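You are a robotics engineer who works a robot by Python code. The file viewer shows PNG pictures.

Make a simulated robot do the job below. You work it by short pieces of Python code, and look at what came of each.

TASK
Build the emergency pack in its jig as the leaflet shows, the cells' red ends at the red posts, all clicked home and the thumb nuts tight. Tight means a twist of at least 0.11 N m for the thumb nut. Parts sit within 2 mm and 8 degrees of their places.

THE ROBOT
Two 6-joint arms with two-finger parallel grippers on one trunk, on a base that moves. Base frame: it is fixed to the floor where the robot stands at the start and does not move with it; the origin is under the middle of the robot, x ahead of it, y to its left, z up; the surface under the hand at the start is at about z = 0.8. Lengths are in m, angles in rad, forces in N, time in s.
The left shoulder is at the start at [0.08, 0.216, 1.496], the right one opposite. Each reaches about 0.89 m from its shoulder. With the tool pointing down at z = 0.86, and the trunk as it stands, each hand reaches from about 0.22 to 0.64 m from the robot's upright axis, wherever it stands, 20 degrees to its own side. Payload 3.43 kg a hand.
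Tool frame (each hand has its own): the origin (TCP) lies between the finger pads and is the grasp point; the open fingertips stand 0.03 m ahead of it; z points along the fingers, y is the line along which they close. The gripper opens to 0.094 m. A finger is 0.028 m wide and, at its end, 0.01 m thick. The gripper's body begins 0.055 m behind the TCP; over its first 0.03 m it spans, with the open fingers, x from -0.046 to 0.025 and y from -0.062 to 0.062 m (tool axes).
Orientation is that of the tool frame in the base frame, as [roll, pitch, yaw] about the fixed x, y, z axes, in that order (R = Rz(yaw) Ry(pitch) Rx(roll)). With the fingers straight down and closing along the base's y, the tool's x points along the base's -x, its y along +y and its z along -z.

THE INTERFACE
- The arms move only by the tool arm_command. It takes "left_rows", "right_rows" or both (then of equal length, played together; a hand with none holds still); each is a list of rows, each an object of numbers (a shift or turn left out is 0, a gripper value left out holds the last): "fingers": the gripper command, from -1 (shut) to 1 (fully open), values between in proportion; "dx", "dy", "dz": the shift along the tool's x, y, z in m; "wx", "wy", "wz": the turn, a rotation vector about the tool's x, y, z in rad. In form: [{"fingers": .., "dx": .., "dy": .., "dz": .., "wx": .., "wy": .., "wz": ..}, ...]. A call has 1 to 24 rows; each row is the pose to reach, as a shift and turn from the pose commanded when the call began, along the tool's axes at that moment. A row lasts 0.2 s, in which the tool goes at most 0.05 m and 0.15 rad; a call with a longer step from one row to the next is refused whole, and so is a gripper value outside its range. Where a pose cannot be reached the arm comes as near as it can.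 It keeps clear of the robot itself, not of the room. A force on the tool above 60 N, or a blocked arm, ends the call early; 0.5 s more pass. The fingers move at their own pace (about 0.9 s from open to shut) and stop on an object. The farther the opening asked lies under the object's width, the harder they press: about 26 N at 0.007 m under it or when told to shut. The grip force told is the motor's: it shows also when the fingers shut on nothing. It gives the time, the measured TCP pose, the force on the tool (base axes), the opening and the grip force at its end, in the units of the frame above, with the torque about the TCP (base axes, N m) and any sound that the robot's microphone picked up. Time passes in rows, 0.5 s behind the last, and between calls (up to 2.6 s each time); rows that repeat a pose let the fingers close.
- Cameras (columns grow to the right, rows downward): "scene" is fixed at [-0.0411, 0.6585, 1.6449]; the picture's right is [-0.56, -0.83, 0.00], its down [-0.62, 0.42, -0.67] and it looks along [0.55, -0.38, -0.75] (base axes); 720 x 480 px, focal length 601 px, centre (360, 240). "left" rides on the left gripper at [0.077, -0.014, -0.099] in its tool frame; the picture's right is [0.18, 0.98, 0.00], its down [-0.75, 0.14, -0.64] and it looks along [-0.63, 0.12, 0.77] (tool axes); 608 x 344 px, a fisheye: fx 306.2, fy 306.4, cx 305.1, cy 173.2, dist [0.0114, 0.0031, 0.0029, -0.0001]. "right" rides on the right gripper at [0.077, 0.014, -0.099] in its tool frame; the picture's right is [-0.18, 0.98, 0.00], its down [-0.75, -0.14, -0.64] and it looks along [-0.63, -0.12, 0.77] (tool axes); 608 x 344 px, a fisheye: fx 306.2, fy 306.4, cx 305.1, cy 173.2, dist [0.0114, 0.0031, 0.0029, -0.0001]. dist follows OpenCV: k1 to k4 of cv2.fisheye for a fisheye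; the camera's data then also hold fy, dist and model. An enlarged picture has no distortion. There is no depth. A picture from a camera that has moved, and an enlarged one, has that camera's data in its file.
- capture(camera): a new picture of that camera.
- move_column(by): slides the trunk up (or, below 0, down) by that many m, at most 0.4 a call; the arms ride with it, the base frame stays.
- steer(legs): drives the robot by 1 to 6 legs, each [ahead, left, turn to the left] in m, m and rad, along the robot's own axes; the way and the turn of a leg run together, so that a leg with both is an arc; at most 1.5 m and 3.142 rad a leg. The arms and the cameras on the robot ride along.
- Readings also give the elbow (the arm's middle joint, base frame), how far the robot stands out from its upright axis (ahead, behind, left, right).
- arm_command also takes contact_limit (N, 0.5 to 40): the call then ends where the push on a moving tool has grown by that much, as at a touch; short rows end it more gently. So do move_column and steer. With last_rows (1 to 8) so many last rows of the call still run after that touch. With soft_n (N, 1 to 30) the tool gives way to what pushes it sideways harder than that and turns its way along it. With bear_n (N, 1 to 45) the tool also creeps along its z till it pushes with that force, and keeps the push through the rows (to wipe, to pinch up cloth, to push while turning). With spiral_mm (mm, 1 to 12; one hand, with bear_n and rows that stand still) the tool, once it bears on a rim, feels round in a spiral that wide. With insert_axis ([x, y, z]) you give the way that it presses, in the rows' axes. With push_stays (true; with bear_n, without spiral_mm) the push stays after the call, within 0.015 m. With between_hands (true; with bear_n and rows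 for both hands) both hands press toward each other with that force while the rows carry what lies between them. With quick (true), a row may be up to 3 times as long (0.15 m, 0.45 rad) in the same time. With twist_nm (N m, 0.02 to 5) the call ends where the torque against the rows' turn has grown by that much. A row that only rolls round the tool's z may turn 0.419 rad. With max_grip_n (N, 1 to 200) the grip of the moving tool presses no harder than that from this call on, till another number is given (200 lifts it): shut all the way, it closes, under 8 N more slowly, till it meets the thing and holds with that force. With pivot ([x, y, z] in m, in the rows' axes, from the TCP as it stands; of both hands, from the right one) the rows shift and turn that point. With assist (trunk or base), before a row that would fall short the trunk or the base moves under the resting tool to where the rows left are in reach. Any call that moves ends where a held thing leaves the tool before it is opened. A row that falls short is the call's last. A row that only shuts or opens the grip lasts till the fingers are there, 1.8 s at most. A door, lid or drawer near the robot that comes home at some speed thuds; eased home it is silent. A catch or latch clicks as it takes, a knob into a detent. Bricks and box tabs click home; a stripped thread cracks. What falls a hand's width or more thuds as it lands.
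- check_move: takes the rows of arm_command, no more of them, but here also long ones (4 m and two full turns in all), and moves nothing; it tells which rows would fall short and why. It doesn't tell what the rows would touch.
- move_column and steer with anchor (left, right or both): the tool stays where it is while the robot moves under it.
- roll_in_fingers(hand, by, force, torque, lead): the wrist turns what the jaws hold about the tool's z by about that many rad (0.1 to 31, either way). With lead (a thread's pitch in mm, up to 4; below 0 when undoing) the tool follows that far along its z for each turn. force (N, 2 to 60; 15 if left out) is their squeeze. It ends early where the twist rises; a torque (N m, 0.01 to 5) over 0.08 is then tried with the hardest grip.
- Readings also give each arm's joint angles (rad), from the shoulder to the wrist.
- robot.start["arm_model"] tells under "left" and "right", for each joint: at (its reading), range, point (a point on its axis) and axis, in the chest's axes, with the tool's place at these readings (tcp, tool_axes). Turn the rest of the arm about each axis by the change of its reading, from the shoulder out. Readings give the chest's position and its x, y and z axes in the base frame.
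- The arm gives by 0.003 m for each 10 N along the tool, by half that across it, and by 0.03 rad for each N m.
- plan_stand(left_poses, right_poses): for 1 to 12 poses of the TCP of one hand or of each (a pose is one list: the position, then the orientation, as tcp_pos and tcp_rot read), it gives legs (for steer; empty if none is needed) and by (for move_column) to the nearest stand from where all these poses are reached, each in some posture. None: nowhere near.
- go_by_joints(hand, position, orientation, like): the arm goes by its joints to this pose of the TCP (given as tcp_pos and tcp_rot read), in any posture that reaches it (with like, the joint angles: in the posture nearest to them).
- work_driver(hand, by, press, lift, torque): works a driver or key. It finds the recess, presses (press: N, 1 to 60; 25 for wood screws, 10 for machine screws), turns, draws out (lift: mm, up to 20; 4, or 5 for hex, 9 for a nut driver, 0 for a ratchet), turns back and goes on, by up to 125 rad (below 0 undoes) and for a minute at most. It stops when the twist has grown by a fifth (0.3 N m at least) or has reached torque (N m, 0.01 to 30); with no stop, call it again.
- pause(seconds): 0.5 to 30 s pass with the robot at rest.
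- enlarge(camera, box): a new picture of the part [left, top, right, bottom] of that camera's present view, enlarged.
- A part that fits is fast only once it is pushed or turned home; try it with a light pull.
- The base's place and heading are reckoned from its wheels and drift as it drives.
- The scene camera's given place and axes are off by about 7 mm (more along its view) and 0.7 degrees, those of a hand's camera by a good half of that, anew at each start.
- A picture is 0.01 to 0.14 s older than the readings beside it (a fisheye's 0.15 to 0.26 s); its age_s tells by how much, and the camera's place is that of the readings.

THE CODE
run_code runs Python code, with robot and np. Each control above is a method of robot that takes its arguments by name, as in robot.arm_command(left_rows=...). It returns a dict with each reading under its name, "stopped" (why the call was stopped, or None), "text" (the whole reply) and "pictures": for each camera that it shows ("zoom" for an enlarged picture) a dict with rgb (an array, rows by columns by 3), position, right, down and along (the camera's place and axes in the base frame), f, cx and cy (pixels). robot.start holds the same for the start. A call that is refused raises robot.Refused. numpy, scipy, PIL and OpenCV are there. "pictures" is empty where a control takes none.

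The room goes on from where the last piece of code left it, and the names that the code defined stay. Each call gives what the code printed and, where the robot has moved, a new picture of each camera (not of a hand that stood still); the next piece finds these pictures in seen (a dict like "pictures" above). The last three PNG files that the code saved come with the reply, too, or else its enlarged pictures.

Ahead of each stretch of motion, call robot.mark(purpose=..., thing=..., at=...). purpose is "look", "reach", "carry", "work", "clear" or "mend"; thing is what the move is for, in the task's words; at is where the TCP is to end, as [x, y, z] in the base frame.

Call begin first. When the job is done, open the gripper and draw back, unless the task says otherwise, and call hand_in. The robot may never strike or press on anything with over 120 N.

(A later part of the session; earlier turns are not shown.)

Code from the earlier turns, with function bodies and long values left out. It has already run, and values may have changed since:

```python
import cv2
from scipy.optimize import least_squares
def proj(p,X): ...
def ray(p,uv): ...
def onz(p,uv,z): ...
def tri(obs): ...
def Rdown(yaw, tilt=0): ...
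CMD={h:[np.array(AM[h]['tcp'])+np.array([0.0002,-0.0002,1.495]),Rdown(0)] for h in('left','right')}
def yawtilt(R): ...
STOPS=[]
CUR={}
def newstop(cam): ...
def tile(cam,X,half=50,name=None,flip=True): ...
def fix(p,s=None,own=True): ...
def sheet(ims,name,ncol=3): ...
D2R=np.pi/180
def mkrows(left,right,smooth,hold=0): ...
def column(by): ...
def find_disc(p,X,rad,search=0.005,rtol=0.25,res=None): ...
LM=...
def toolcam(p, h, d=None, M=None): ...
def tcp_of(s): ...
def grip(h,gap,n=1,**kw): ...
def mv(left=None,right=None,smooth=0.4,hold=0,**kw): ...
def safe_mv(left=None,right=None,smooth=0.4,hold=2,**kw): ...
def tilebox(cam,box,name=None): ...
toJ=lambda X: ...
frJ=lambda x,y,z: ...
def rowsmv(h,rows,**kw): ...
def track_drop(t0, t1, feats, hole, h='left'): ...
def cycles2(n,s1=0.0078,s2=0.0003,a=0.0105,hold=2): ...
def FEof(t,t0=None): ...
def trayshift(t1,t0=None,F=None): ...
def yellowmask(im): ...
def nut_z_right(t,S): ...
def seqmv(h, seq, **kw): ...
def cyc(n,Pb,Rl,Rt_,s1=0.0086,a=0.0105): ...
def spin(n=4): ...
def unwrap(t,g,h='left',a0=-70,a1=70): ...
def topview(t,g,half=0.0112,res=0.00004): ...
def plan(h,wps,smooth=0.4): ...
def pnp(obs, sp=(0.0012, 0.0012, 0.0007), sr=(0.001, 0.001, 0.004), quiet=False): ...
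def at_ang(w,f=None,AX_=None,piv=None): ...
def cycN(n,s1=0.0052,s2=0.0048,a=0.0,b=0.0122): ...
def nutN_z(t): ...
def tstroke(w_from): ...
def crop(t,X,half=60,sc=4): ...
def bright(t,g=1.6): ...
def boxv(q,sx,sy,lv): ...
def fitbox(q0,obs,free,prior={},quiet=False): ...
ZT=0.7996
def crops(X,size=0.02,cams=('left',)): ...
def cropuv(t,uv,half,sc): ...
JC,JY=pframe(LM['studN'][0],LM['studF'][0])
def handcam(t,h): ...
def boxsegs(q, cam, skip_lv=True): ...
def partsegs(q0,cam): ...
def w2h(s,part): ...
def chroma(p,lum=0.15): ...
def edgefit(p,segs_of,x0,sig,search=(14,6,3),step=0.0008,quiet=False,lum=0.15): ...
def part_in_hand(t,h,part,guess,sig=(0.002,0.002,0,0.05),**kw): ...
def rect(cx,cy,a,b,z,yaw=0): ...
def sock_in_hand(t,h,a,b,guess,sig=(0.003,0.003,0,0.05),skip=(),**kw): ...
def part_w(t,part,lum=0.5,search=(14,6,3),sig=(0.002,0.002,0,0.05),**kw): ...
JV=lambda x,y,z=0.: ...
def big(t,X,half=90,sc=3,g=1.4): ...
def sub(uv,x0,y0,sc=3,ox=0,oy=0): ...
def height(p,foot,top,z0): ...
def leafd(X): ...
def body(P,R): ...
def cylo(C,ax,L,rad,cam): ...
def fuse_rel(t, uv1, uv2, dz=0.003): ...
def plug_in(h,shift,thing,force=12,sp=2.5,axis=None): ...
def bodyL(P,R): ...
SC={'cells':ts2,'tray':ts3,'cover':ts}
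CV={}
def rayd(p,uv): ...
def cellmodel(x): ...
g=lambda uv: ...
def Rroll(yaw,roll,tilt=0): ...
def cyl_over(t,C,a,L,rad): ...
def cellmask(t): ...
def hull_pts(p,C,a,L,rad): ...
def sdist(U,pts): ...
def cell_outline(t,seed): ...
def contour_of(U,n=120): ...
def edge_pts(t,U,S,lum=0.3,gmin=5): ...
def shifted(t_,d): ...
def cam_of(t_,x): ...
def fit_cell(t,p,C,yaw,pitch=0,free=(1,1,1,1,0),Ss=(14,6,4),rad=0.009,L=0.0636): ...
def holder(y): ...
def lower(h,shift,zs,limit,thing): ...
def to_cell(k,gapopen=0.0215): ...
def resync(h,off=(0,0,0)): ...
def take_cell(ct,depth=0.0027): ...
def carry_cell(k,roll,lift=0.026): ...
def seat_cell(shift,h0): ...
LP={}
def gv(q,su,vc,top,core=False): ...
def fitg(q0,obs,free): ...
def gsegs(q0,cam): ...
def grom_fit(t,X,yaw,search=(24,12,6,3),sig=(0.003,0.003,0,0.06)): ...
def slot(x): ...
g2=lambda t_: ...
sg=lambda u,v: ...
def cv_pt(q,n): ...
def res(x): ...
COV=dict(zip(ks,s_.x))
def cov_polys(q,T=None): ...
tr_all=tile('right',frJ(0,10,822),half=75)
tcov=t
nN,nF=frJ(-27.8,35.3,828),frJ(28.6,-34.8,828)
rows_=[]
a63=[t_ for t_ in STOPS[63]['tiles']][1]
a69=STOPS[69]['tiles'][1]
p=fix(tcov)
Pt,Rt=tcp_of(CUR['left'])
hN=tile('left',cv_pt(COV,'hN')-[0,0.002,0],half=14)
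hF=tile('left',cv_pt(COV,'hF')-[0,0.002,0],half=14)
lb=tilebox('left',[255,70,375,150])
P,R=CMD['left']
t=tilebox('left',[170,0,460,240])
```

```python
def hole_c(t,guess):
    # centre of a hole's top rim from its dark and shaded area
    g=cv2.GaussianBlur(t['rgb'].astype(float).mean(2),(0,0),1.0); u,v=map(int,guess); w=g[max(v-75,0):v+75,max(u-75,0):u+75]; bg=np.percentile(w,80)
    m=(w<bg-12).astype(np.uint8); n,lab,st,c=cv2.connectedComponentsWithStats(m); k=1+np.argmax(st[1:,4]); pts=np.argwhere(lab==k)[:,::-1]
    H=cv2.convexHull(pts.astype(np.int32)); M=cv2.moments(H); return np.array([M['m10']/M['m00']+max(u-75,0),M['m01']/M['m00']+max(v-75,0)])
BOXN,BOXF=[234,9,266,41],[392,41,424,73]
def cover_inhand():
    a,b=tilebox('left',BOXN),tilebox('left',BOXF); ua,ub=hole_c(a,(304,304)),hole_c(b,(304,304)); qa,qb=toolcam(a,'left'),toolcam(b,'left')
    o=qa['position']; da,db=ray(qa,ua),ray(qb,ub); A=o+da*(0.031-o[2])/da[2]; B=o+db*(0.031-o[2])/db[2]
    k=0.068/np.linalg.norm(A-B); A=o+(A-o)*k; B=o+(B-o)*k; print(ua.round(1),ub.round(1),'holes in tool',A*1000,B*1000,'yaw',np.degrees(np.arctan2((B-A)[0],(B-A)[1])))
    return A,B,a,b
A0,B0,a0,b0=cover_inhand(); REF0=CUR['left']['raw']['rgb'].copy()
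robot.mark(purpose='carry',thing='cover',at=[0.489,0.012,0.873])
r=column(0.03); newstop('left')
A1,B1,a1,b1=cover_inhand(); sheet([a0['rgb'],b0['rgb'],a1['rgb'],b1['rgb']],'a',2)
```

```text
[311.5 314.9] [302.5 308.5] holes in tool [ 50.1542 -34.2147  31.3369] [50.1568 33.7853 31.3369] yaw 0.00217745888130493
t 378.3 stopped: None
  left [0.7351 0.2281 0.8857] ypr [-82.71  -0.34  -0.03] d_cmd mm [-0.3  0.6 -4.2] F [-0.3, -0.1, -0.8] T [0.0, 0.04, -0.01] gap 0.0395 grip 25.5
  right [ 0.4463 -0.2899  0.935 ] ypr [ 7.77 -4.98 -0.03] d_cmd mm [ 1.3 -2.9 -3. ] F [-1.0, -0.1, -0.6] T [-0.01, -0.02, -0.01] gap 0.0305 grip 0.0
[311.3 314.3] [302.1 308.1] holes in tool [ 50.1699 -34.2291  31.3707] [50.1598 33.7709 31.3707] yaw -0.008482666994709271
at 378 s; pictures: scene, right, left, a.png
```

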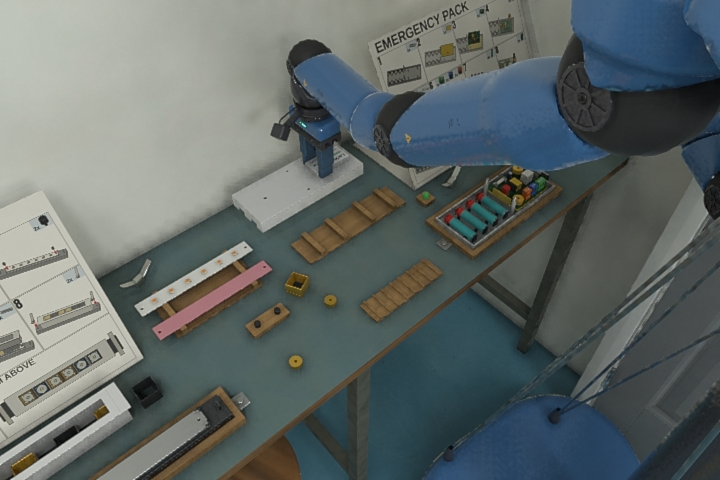

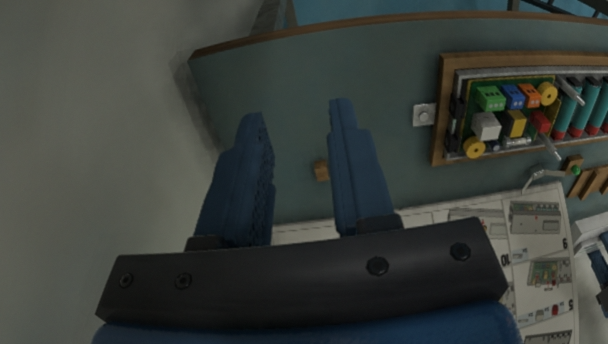

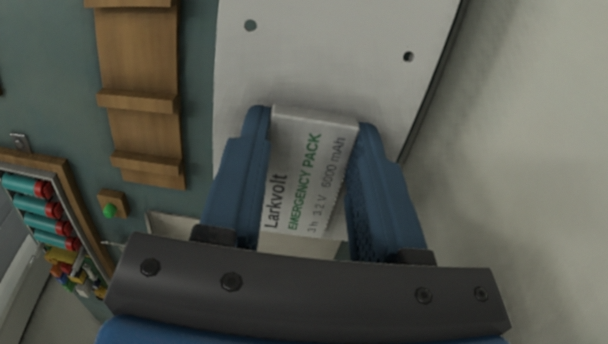

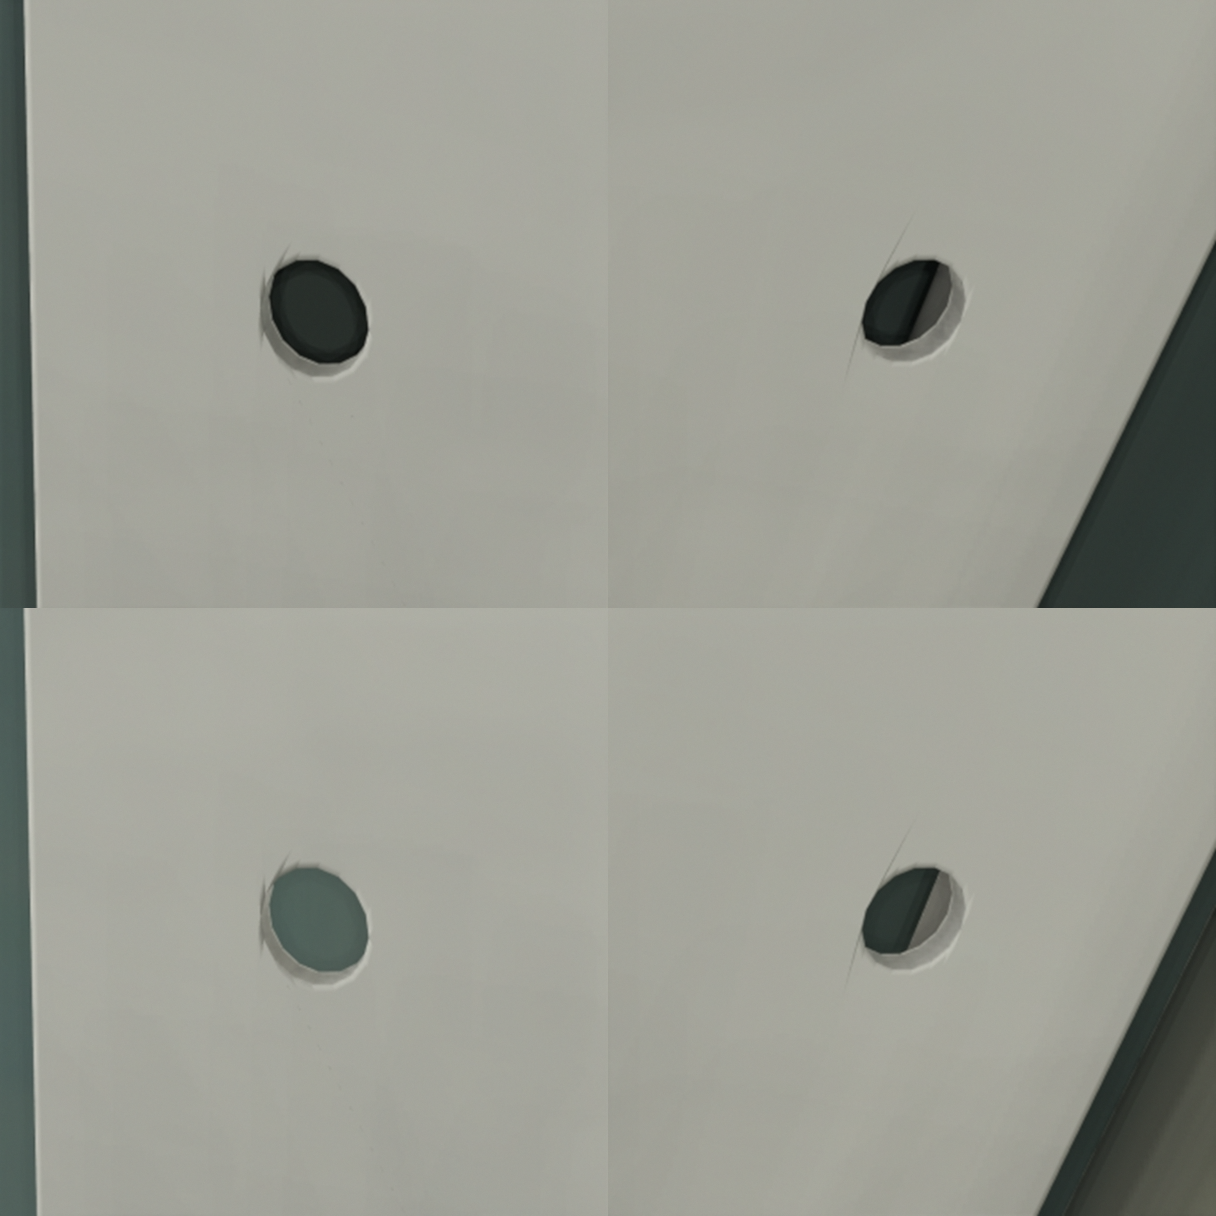

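```python
CMD['left'][0]=CMD['left'][0]+[0,0,-0.0025]; CMD['right'][0]=CMD['right'][0]+[0,0,-0.0015]
HIN=(A1+B1)/2; TL=0.3*D2R
Rv=Rdown(JY+np.pi/2,TL); Pv=frJ(0,59,841.5)-Rv@HIN; print(Pv)
def cov_corners(P,R): return [P+R@(HIN+np.array([dx,dy,dz])) for dx in(0.118,-0.1256) for dy in(-0.0475,0.0475) for dz in(0.0255,)]
P,R=CMD['left']
wl=[dict(P=np.array([0.655,0.226,0.905]),R=Rdown(-58*D2R,TL),v=0.16,w=0.735),dict(P=np.array([0.55,0.175,0.918]),R=Rdown(7.5*D2R,TL),v=0.16,w=0.735),dict(P=np.array([0.505,0.075,0.921]),R=Rdown(65*D2R,TL),v=0.16,w=0.735),dict(P=np.r_[Pv[:2],0.921],R=Rv,v=0.16,w=0.735)]
seqs,a=mkrows(wl,None,0.4,0); print(len(seqs['left']),robot.check_move(**a)['text'])
for p_,R_,f in seqs['left']:
    C=cov_corners(p_,R_); print(np.round(p_,3),round(yawtilt(R_)[0]),'wall',round(min(0.818-(c[1]-0.229)*0.13-c[0] for c in C),3),'leaf',round(min([leafd(c) for c in C if toJ(c)[1]<160]+[9]),3),'xmin',round(min(c[0] for c in C),3),'bottom',round(min(c[2] for c in C),3),'jig ymin',round(min(toJ(c)[1] for c in C)))
```

```text
[0.4886 0.0121 0.8731]
24 left hand would fall short: row 24 (row 24: joint 6 at its end (1 is at the shoulder); short by 0.001 m and 0.908 rad; another posture of the arm reaches the last pose; with assist the robot looks for a place from which the rows are in reach)
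[0.729 0.227 0.889] -81 wall 0.039 leaf 9 xmin 0.654 bottom 0.832 jig ymin 214
[0.709 0.227 0.893] -75 wall 0.052 leaf 9 xmin 0.618 bottom 0.836 jig ymin 212
[0.682 0.227 0.899] -66 wall 0.069 leaf 9 xmin 0.571 bottom 0.842 jig ymin 210
[0.659 0.225 0.904] -58 wall 0.085 leaf 9 xmin 0.53 bottom 0.846 jig ymin 209
[0.642 0.22  0.907] -50 wall 0.096 leaf 9 xmin 0.497 bottom 0.849 jig ymin 205
[0.629 0.213 0.908] -42 wall 0.105 leaf 9 xmin 0.472 bottom 0.85 jig ymin 202
[0.616 0.207 0.91 ] -33 wall 0.116 leaf 9 xmin 0.449 bottom 0.852 jig ymin 200
[0.603 0.201 0.911] -25 wall 0.129 leaf 9 xmin 0.43 bottom 0.854 jig ymin 200
[0.589 0.194 0.913] -17 wall 0.144 leaf 9 xmin 0.415 bottom 0.855 jig ymin 201
[0.576 0.188 0.915] -9 wall 0.161 leaf 9 xmin 0.403 bottom 0.857 jig ymin 204
[0.563 0.181 0.916] -1 wall 0.179 leaf 9 xmin 0.395 bottom 0.859 jig ymin 209
[0.552 0.173 0.918] 8 wall 0.197 leaf 9 xmin 0.379 bottom 0.86 jig ymin 212
[0.544 0.161 0.918] 16 wall 0.201 leaf 9 xmin 0.369 bottom 0.861 jig ymin 178
[0.537 0.146 0.919] 24 wall 0.205 leaf 0.229 xmin 0.365 bottom 0.861 jig ymin 142
[0.531 0.132 0.919] 32 wall 0.21 leaf 0.224 xmin 0.363 bottom 0.862 jig ymin 109
[0.524 0.118 0.92 ] 40 wall 0.218 leaf 0.216 xmin 0.366 bottom 0.862 jig ymin 78
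[0.518 0.103 0.92 ] 49 wall 0.227 leaf 0.206 xmin 0.371 bottom 0.862 jig ymin 49
[0.511 0.089 0.921] 57 wall 0.239 leaf 0.194 xmin 0.38 bottom 0.863 jig ymin 24
[0.506 0.074 0.921] 65 wall 0.251 leaf 0.18 xmin 0.392 bottom 0.863 jig ymin 1
[0.501 0.059 0.921] 73 wall 0.264 leaf 0.165 xmin 0.407 bottom 0.863 jig ymin -19
[0.497 0.043 0.921] 81 wall 0.278 leaf 0.149 xmin 0.425 bottom 0.863 jig ymin -36
[0.493 0.027 0.921] 90 wall 0.294 leaf 0.133 xmin 0.444 bottom 0.863 jig ymin -49
[0.49  0.016 0.921] 96 wall 0.306 leaf 0.121 xmin 0.435 bottom 0.863 jig ymin -57
[0.489 0.012 0.921] 98 wall 0.309 leaf 0.117 xmin 0.432 bottom 0.863 jig ymin -59
at 378 s; pictures: scene
```

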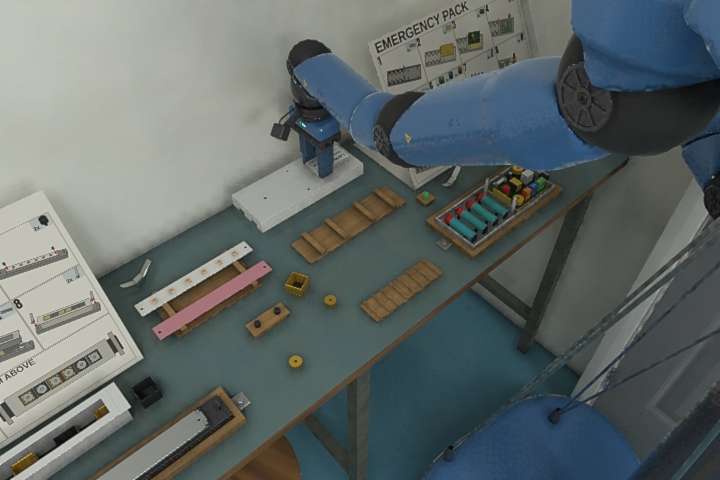

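```python
wl[-1]=dict(P=np.array([0.4905,0.018,0.921]),R=Rdown(94*D2R,TL),v=0.16,w=0.735)
seqs,a=mkrows(wl,None,0.4,0); c=robot.check_move(**a)['text']; print(c); assert 'every row' in c
r=mv(left=wl)
assert r['stopped'] is None
Phv=Pv+[0,0,0.0175]
r=safe_mv(left=[dict(P=np.r_[Pv[:2],0.917],R=Rv,v=0.05,w=0.3),dict(P=Phv,R=Rv,v=0.05)])
A1,B1,a1,b1=cover_inhand(); newstop('right')
tr=tile('right',frJ(0,-58,825),half=45); tr2=tile('right',frJ(-47,60,825),half=80)
sheet([bright(a1,1.2),bright(b1,1.2),g2(tr),g2(tr2)],'a',2)
```

```text
every row is in reach
t 383.2 stopped: None
  left [0.4898 0.0176 0.9216] ypr [93.88  0.   -0.15] d_cmd mm [-0.7 -0.4  0.6] F [0.2, 0.4, -0.7] T [0.1, -0.02, -0.02] gap 0.0395 grip 26.1
  right [ 0.4459 -0.29    0.9355] ypr [ 7.77 -4.98 -0.03] d_cmd mm [ 0.9 -3.  -1. ] F [-0.2, -0.1, -0.2] T [0.0, 0.02, -0.01] gap 0.0305 grip 0.0
t 384.9 stopped: None
  left [0.4891 0.0106 0.8919] ypr [97.67  0.11  0.32] d_cmd mm [ 0.5 -1.5  1.3] F [-0.2, 0.7, -1.3] T [0.02, -0.03, 0.02] gap 0.0395 grip 25.9
  right [ 0.446  -0.2901  0.9354] ypr [ 7.77 -4.98 -0.03] d_cmd mm [ 1.  -3.1 -1.1] F [0.7, 0.3, -0.5] T [0.01, -0.01, 0.02] gap 0.0305 grip 0.2
[316.6 319.8] [306.2 312.9] holes in tool [ 49.9894 -33.9439  31.2892] [49.9862 34.0561 31.2892] yaw -0.00273390672672769
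at 385 s; pictures: scene, left, a.png
```

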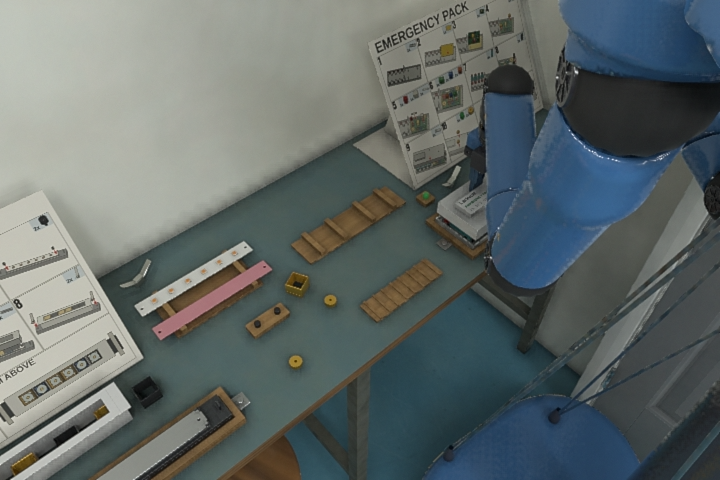

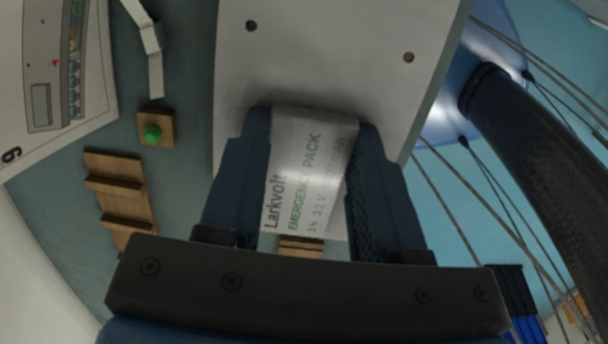

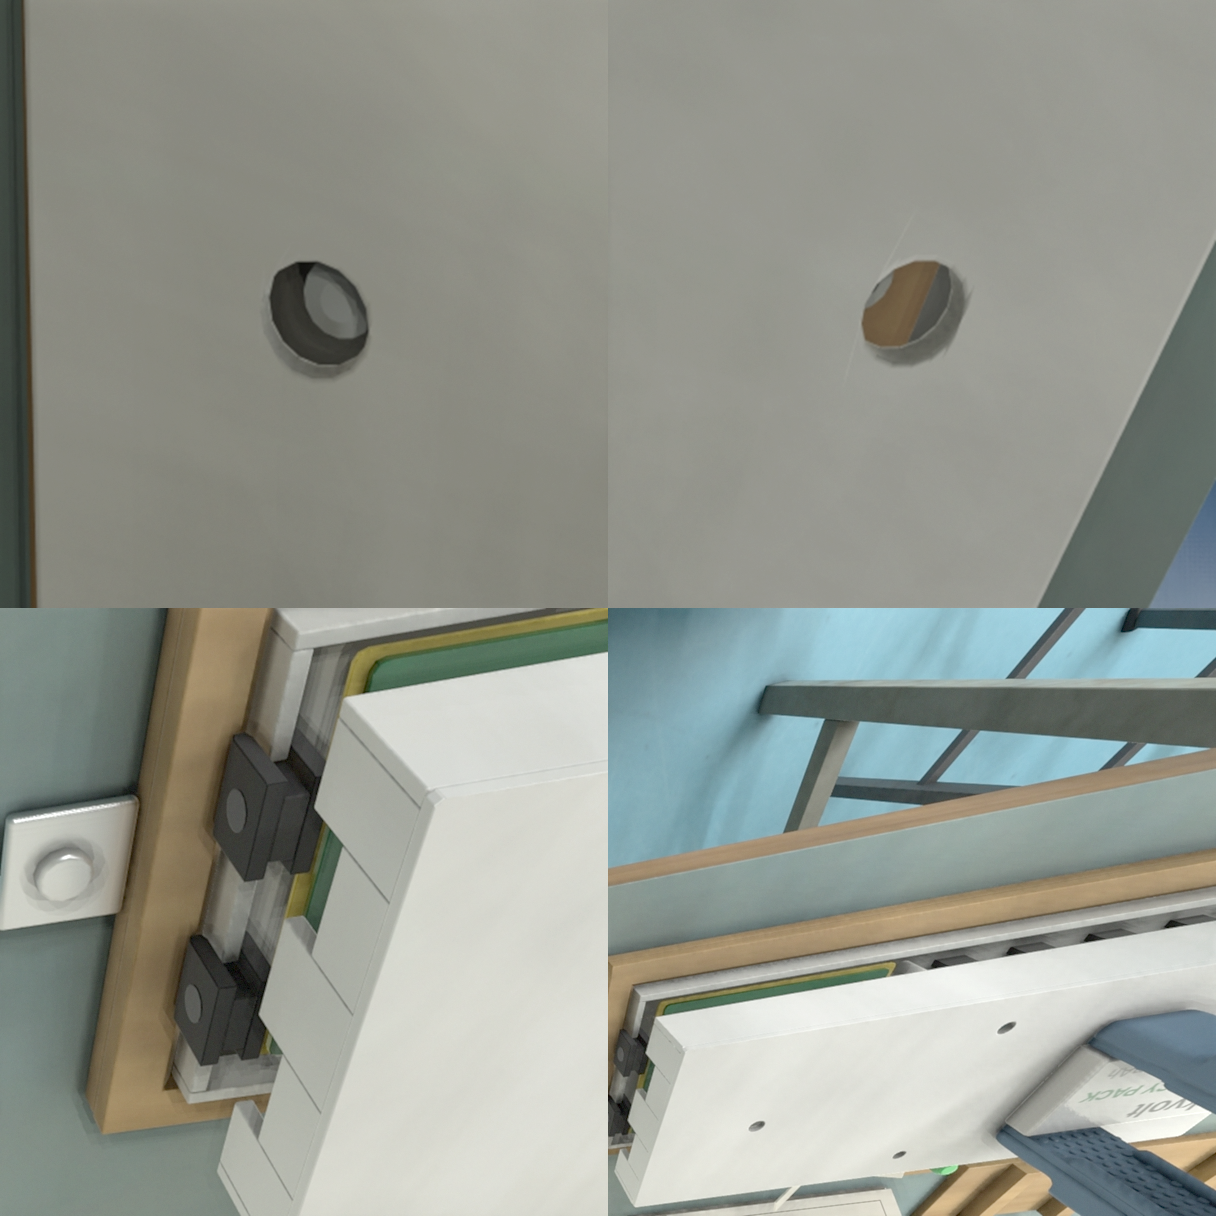

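```python
Pt,Rt=tcp_of(CUR['left']); print(Pt,yawtilt(Rt))
qa,qb=toolcam(a1,'left'),toolcam(b1,'left'); o=qa['position']
for zt in(0.040,0.041,0.042):
    d=ray(qa,(336,302)); S=o+d*(zt-o[2])/d[2]; print('far stud in tool',S*1000,'near stud would be at',proj(qb,S+[0,0.068,0]))
print('holes in jig',toJ(Pt+Rt@A1),toJ(Pt+Rt@B1))
pr_=fix(tr); pr2=fix(tr2)
print('tray corners',[toJ(onz(pr_,uv,0.816)) for uv in[(297,40),(190,494),(600,3)]],[toJ(onz(pr2,uv,0.816)) for uv in[(31,391),(300,345),(600,294)]])
zb=Pt[2]-0.0313-0.0255
for z in(zb-0.001,zb,zb+0.001): print(round(z,4),'cover bottom',[toJ(onz(pr_,uv,z))[:2].tolist() for uv in[(343,92),(600,46),(316,199),(288,308),(260,405),(236,496)]],[toJ(onz(pr2,uv,z))[:2].tolist() for uv in[(600,315)]])
print('grommet tops',[toJ(onz(pr_,uv,0.8244))[:2].tolist() for uv in[(268,179),(247,274),(220,381),(203,459)]])
sheet([cv2.resize(bright(b1,1.5)[200:400,200:400],None,fx=3,fy=3,interpolation=cv2.INTER_CUBIC),cv2.resize(bright(a1,1.7)[210:410,215:415],None,fx=3,fy=3,interpolation=cv2.INTER_CUBIC)],'a',2)
```

```text
[0.4891 0.0119 0.8928] [97.7491  0.1359  0.3638]
far stud in tool [ 48.8906 -34.1746  40.    ] near stud would be at [251.4384 281.5102]
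far stud in tool [ 48.6514 -34.3049  41.    ] near stud would be at [243.0441 279.8165]
far stud in tool [ 48.4121 -34.4351  42.    ] near stud would be at [234.766  278.1463]
holes in jig [ 34.2   58.81 861.38] [-33.8   58.56 861.81]
tray corners [array([-46.41, -59.9 , 816.  ]), array([ 46.44, -59.73, 816.  ]), array([-44.18, -17.47, 816.  ])] [array([-47.56, -60.7 , 816.  ]), array([-47.91,  48.35, 816.  ]), array([-48.13, 155.85, 816.  ])]
0.835 cover bottom [[-48.51, -61.82], [-49.14, -29.03], [-31.34, -61.57], [-11.67, -61.37], [7.98, -61.68], [28.74, -61.6]] [[-50.54, 133.89]]
0.836 cover bottom [[-49.16, -62.38], [-49.78, -29.77], [-32.08, -62.14], [-12.5, -61.94], [7.03, -62.24], [27.69, -62.17]] [[-51.17, 132.29]]
0.837 cover bottom [[-49.8, -62.94], [-50.42, -30.5], [-32.81, -62.7], [-13.34, -62.51], [6.09, -62.81], [26.64, -62.73]] [[-51.8, 130.69]]
grommet tops [[-28.67, -63.67], [-11.09, -63.39], [11.03, -63.6], [29.16, -63.29]]
at 385 s; pictures: a.png
```

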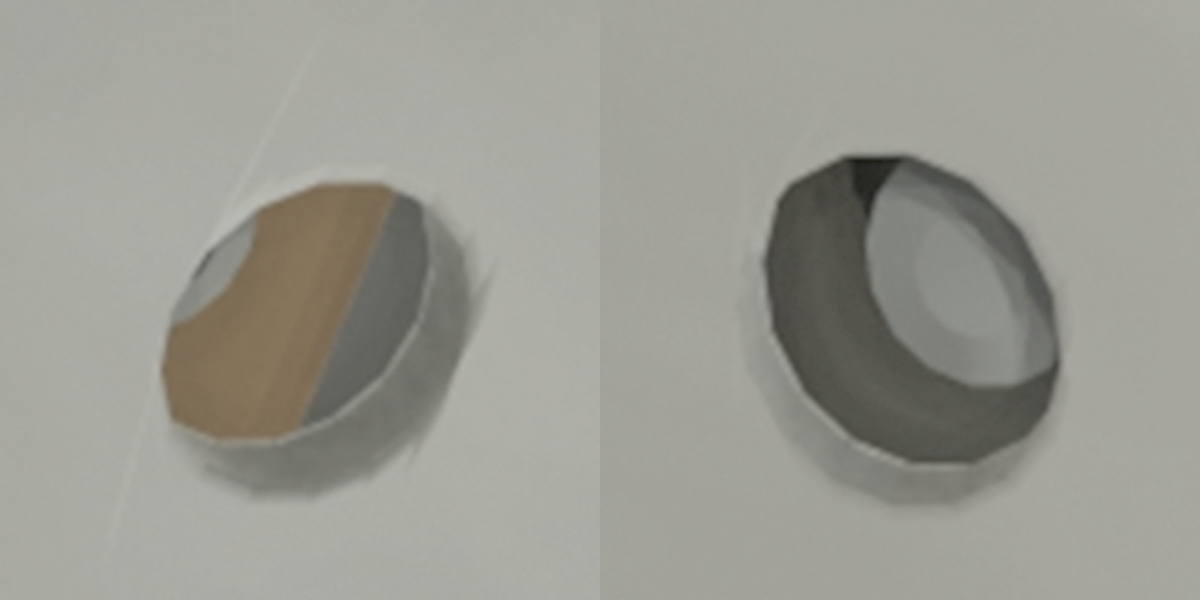

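```python
r=lower('left',JV(0.4,1.3),[1,3.5,6.5,8.5,8.5],3,'cover')
A1,B1,a1,b1=cover_inhand(); newstop('right')
tr=tile('right',frJ(0,-58,825),half=40)
sheet([bright(a1,1.3),bright(b1,1.3),g2(tr)],'a',2)
```

```text
t 386.1 stopped: None
  left [0.4894 0.013  0.8833] ypr [97.67  0.23  0.32] d_cmd mm [ 0.6 -0.5  1.2] F [0.4, -0.1, -1.9] T [0.05, 0.0, 0.02] gap 0.0395 grip 26.1
  right [ 0.4459 -0.2901  0.9354] ypr [ 7.77 -5.1  -0.03] d_cmd mm [ 0.9 -3.1 -1.1] F [-1.1, 0.7, 0.2] T [-0.03, 0.01, 0.0] gap 0.0305 grip 0.2
[316.3 319.7] [306.1 312.7] holes in tool [ 49.9933 -33.9577  31.2827] [50.0008 34.0423 31.2827] yaw 0.006331561100906247
at 386 s; pictures: scene, left, a.png
```

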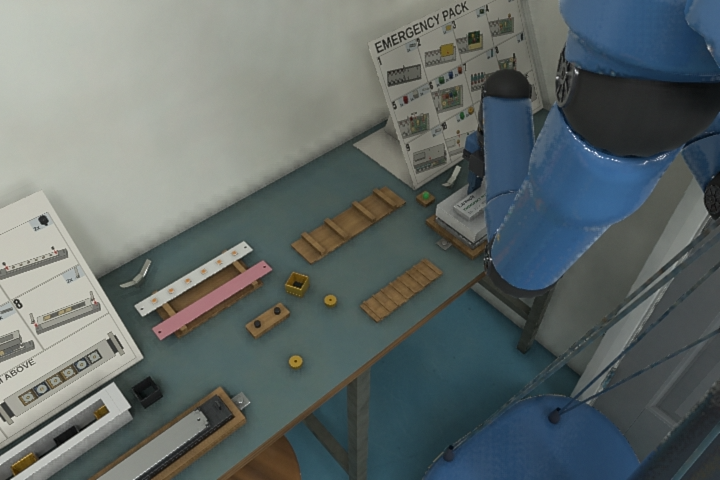

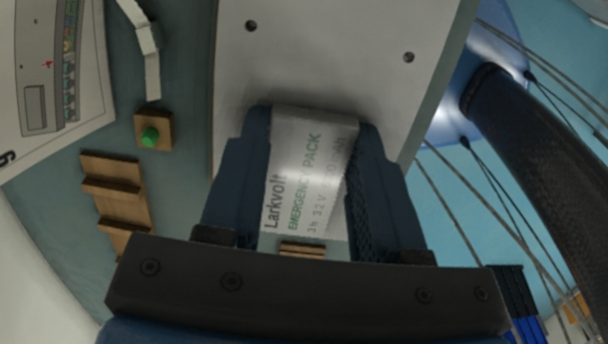

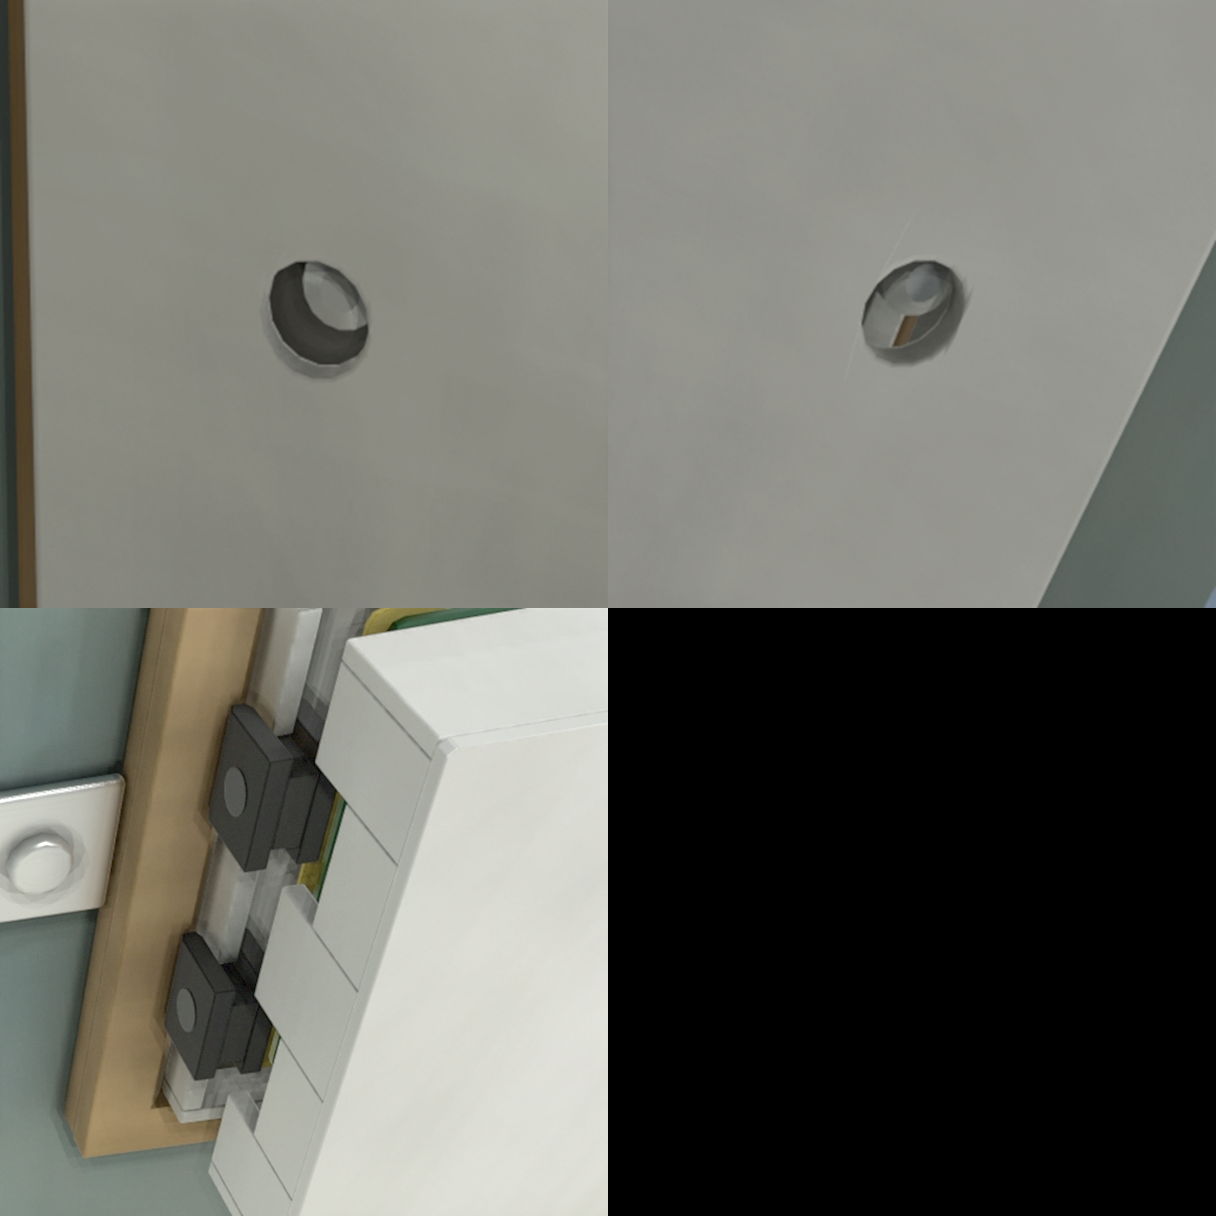

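```python
Pt,Rt=tcp_of(CUR['left']); qa,qb=toolcam(a1,'left'),toolcam(b1,'left'); o=qa['position']; print(Pt)
for zt in(0.0315,0.0325,0.0335):
    print([np.round((o+ray(q_,uv)*(zt-o[2])/ray(q_,uv)[2])*1000,2) for q_,uv in((qa,(339,294)),(qb,(314,288)))])
pr_=fix(tr)
for z in(0.825,0.826,0.827): print(z,'cover bottom',[toJ(onz(pr_,uv,z))[:2].tolist() for uv in[(349,35),(316,155),(285,278),(254,387),(229,486)]])
print('grommet tops',[toJ(onz(pr_,uv,0.8244))[:2].tolist() for uv in[(272,154),(248,263),(215,385),(196,471)]],'tray corner',toJ(onz(pr_,(182,514),0.816)))
sheet([cv2.resize(bright(b1,1.6)[200:400,200:400],None,fx=3,fy=3,interpolation=cv2.INTER_CUBIC),cv2.resize(bright(a1,1.6)[210:410,215:415],None,fx=3,fy=3,interpolation=cv2.INTER_CUBIC)],'a',2)
```

```text
[0.4895 0.0145 0.8847]
[array([ 51.31, -32.94,  31.5 ]), array([51.22, 34.02, 31.5 ])]
[array([ 51.08, -33.07,  32.5 ]), array([50.98, 34.42, 32.5 ])]
[array([ 50.84, -33.2 ,  33.5 ]), array([50.75, 34.83, 33.5 ])]
0.825 cover bottom [[-45.72, -57.9], [-28.27, -58.1], [-8.1, -57.94], [11.9, -58.31], [32.32, -58.18]]
0.826 cover bottom [[-46.34, -58.45], [-28.99, -58.66], [-8.92, -58.49], [10.99, -58.86], [31.3, -58.73]]
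0.827 cover bottom [[-46.97, -59.01], [-29.7, -59.21], [-9.73, -59.05], [10.07, -59.41], [30.28, -59.29]]
grommet tops [[-29.12, -63.68], [-11.32, -63.37], [10.91, -63.91], [28.55, -63.66]] tray corner [ 46.65 -59.86 816.  ]
at 386 s; pictures: a.png
```

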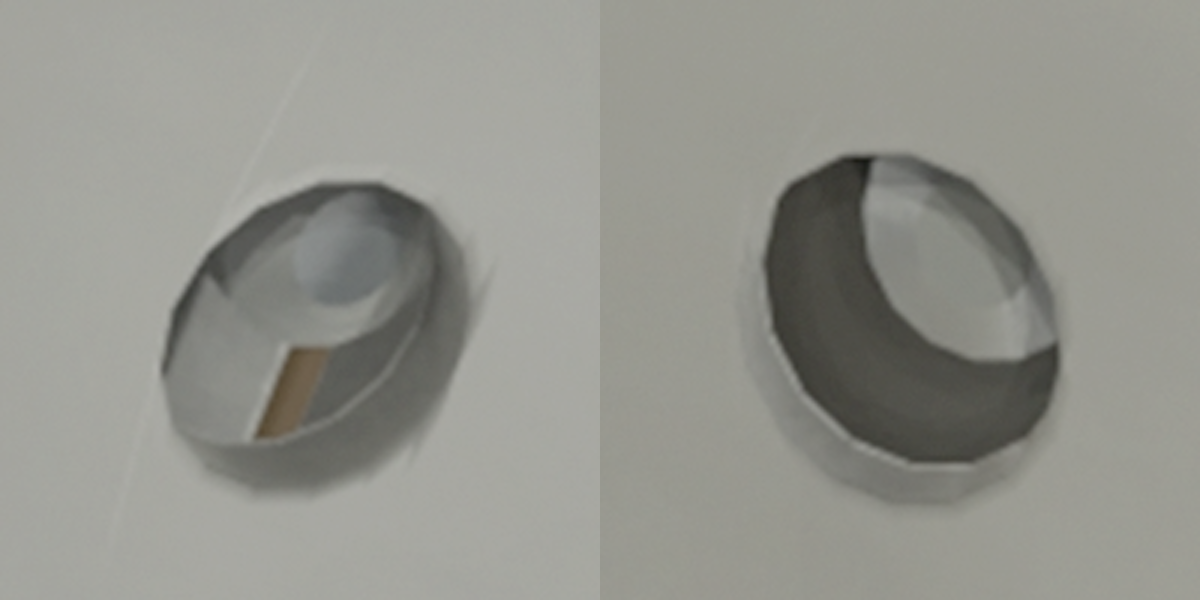

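```python
r=lower('left',JV(-0.7,-0.8),[0.5,2,4,6.5,9,11,12.5,14,15.5],7,'cover')
A1,B1,a1,b1=cover_inhand(); newstop('right')
tr=tile('right',frJ(0,-58,825),half=45); tr2=tile('right',frJ(-47,60,825),half=80)
sheet([bright(a1,1.3),bright(b1,1.3),g2(tr),bright(tr2,1.2)],'a',2)
```

```text
t 388.2 stopped: stopped in row 8 (left hand): the force on the tool changed by as much as was asked; the commanded pose now lies on the row's line, as far along as the tool got
  left [0.4888 0.0122 0.8751] ypr [97.9  -0.29  0.02] d_cmd mm [0. 0. 0.] F [1.0, -0.2, 0.9] T [0.02, 0.0, -0.01] gap 0.0395 grip 25.7
  right [ 0.4459 -0.29    0.9354] ypr [ 7.77 -4.98 -0.03] d_cmd mm [ 0.9 -3.  -1.1] F [-0.5, -0.2, -0.3] T [-0.01, -0.01, 0.0] gap 0.0305 grip 0.0
[305.3 312. ] [305.3 304.1] holes in tool [ 50.396  -34.4311  30.6602] [50.561  33.5687 30.6602] yaw 0.13901077085091093
at 388 s; pictures: scene, left, a.png
```

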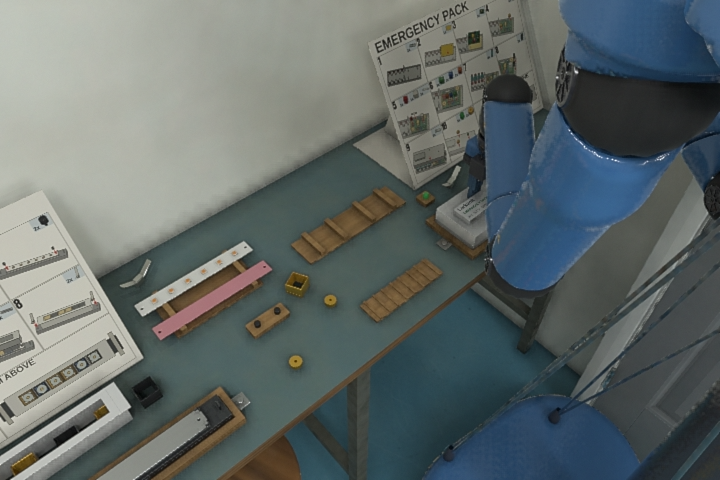

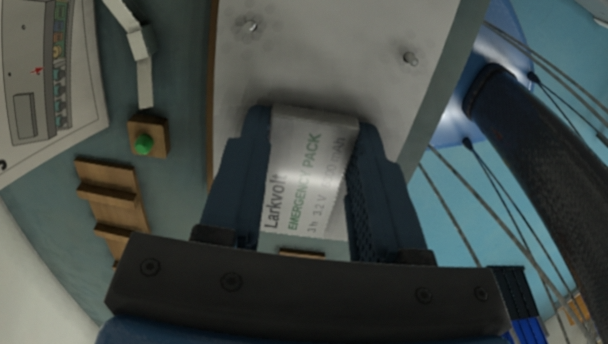

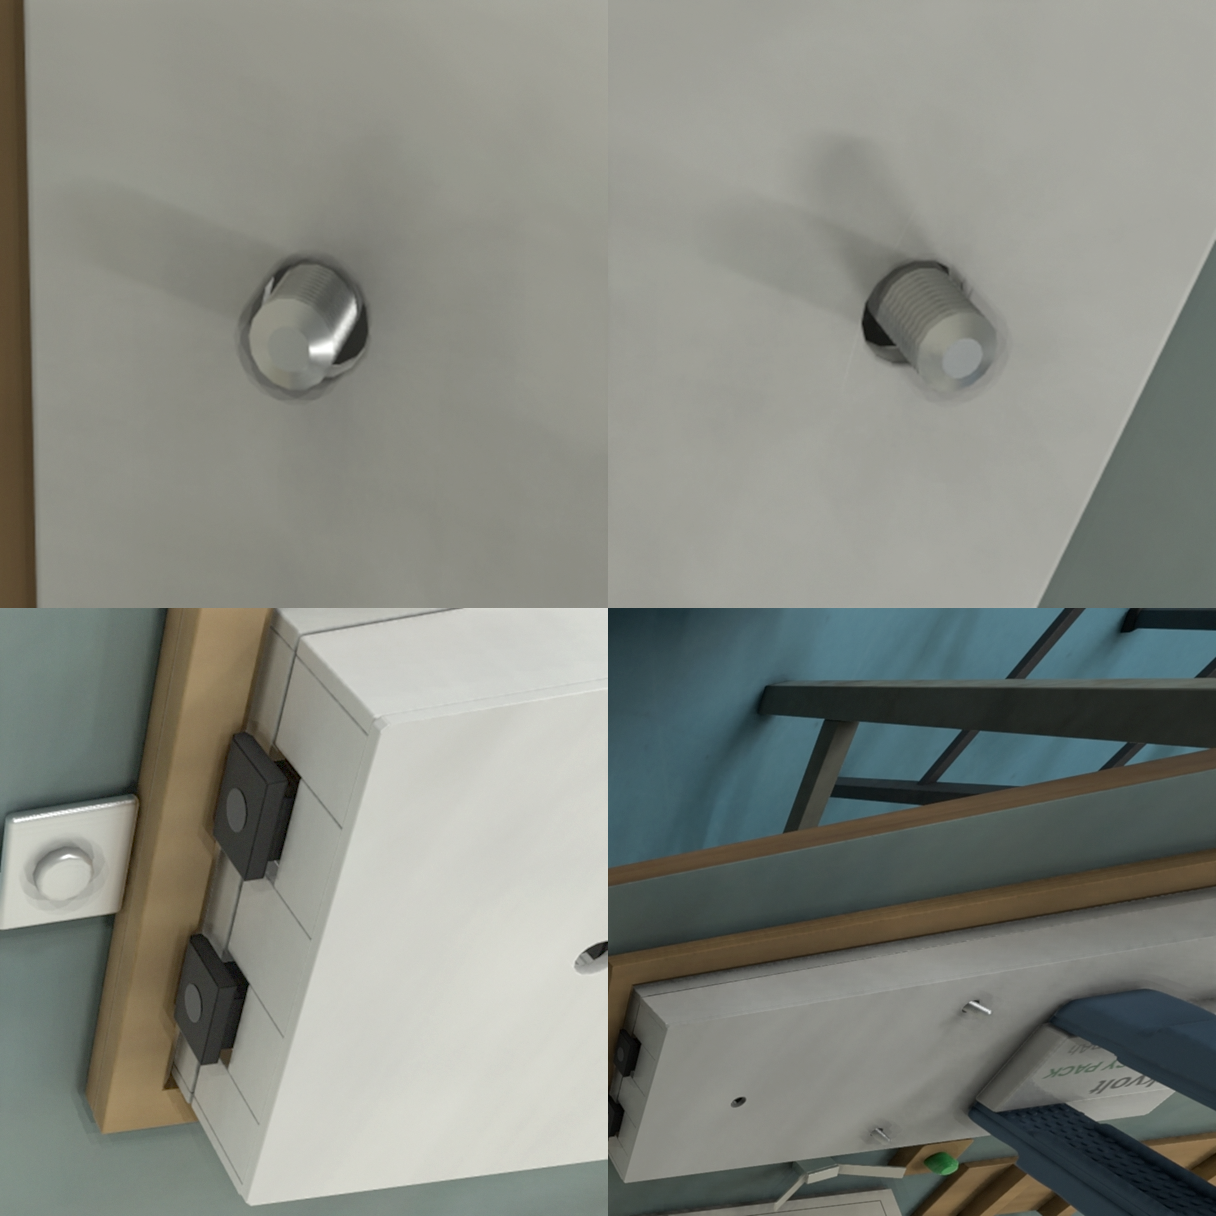

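```python
LP['v']=tilebox('left',[120,108,180,168])
s1=tile('right',frJ(-47,-50,816),half=12); s2=tile('right',frJ(-47,120,816),half=12)
now=newstop('scene'); SC['cov3']=tilebox('scene',[410,170,500,260])
sheet([bright(LP['v'],1.3),bright(LP['c4'],1.3),bright(s1,1.3),bright(s2,1.8)],'a',2); sheet([bright(SC['cov3'],1.2)],'b',1)
print(LM['pipe'][0],LM['nutC'][0],LM['nutD'][0])
```

```text
[0.5875 0.0691 0.8175] [0.4781 0.361  0.811 ] (0.415, 0.465, 0.811)
at 388 s; pictures: a.png, b.png
```

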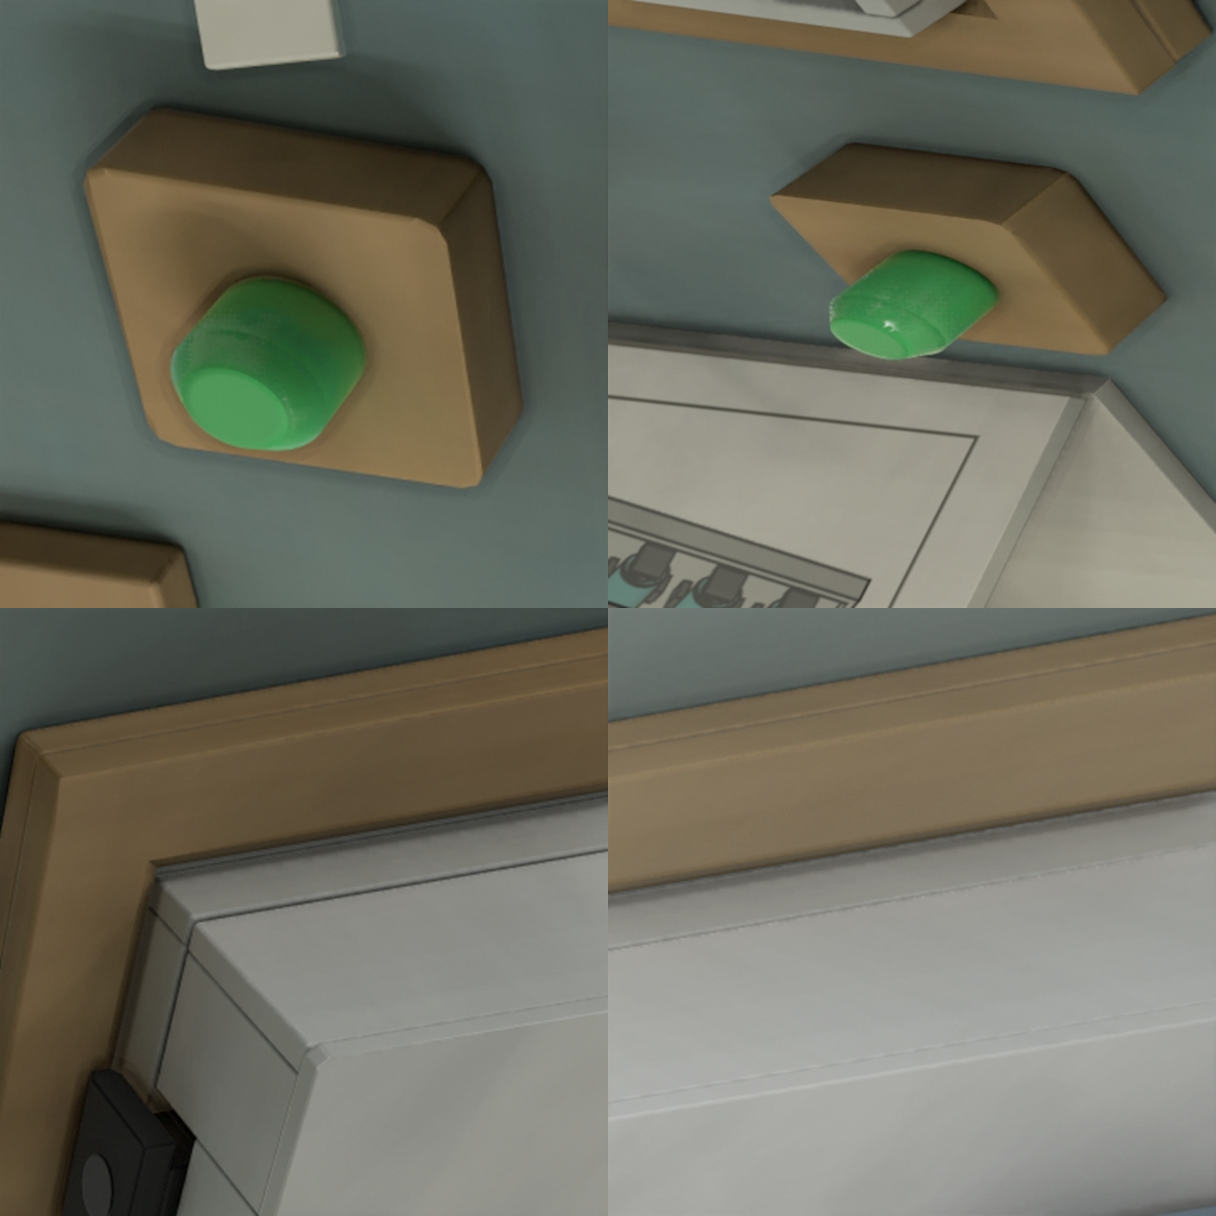

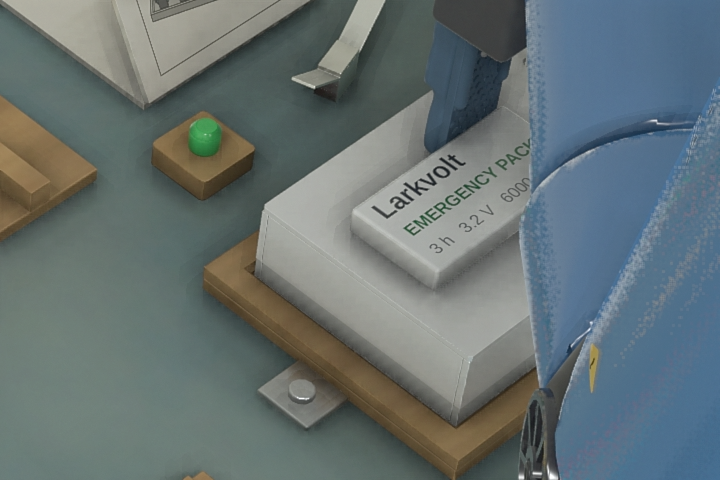

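```python
pv,pc=fix(LP['v']),fix(LP['c4'])
X,e=tri([(pv,(232,406)),(pc,(260,336))]); print('top',X,e)
print('block',height(pv,(521,405),(481,483),ZT)[1:],height(pv,(158,108),(94,172),ZT)[1:],height(pc,(462,173),(397,224),ZT)[1:])
def pipe_pts(p,C,r,h,r2,ch):
    th=np.linspace(0,2*np.pi,60,endpoint=False); ring=np.c_[np.cos(th),np.sin(th),0*th]
    return proj(p,np.concatenate([C+r*ring,C+r*ring+[0,0,h-ch],C+r2*ring+[0,0,h]]))
x=np.array([X[0],X[1],0.8095,0.006,0.011,0.004,0.003,0,0,0])
def cams(x): return [pv,shifted(LP['c4'],x[7:])]
for S in(20,8,4):
    O=[edge_pts(t_,pipe_pts(p_,x[:3],*x[3:7]),S) for t_,p_ in zip((LP['v'],LP['c4']),cams(x))]
    q=least_squares(lambda y:np.r_[np.concatenate([sdist(pipe_pts(p_,y[:3],*y[3:7]),o) for p_,o in zip(cams(y),O)]),y[7:]/0.0003,(y[2]-0.8096)/0.0001],x,x_scale=1e-3,loss='cauchy',f_scale=1.5); x=q.x; print(np.round(x*1000,2),np.median(np.abs(q.fun)))
PIPE=x.copy(); ims=[]
for t_,p_ in zip((LP['v'],LP['c4']),cams(x)):
    im=bright(t_,1.3).copy(); cv2.polylines(im,[cv2.convexHull(pipe_pts(p_,x[:3],*x[3:7]).astype(np.float32)).round().astype(np.int32)],True,(255,0,255),1); ims.append(im)
sheet(ims,'a',2)
p=fix(CV['g1']); W,Rr,e,im=find_disc(p,cv_pt(COV,'hP'),0.0035,0.003); print('pipe hole radius',Rr)
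```

```text
top [0.5874 0.0701 0.8193] [array([ 4.5, -2.2]), array([0.3, 2.8])]
block (np.float64(0.8108), np.float64(7.673299160696713)) (np.float64(0.81015), np.float64(0.6672778085410265)) (np.float64(0.8090999999999999), np.float64(0.3965917437986225))
[587.29  70.22 809.59   5.95  10.45   3.78   2.63  -0.12  -0.07   0.54] 0.49068228323275653
[587.29  70.22 809.62   5.96  10.44   3.76   2.69  -0.24   0.01   0.64] 0.4119305743299009
[587.29  70.21 809.62   5.95  10.44   3.77   2.67  -0.23  -0.     0.63] 0.4936591172171738
pipe hole radius 0.003127181503466612
at 388 s; pictures: a.png
```

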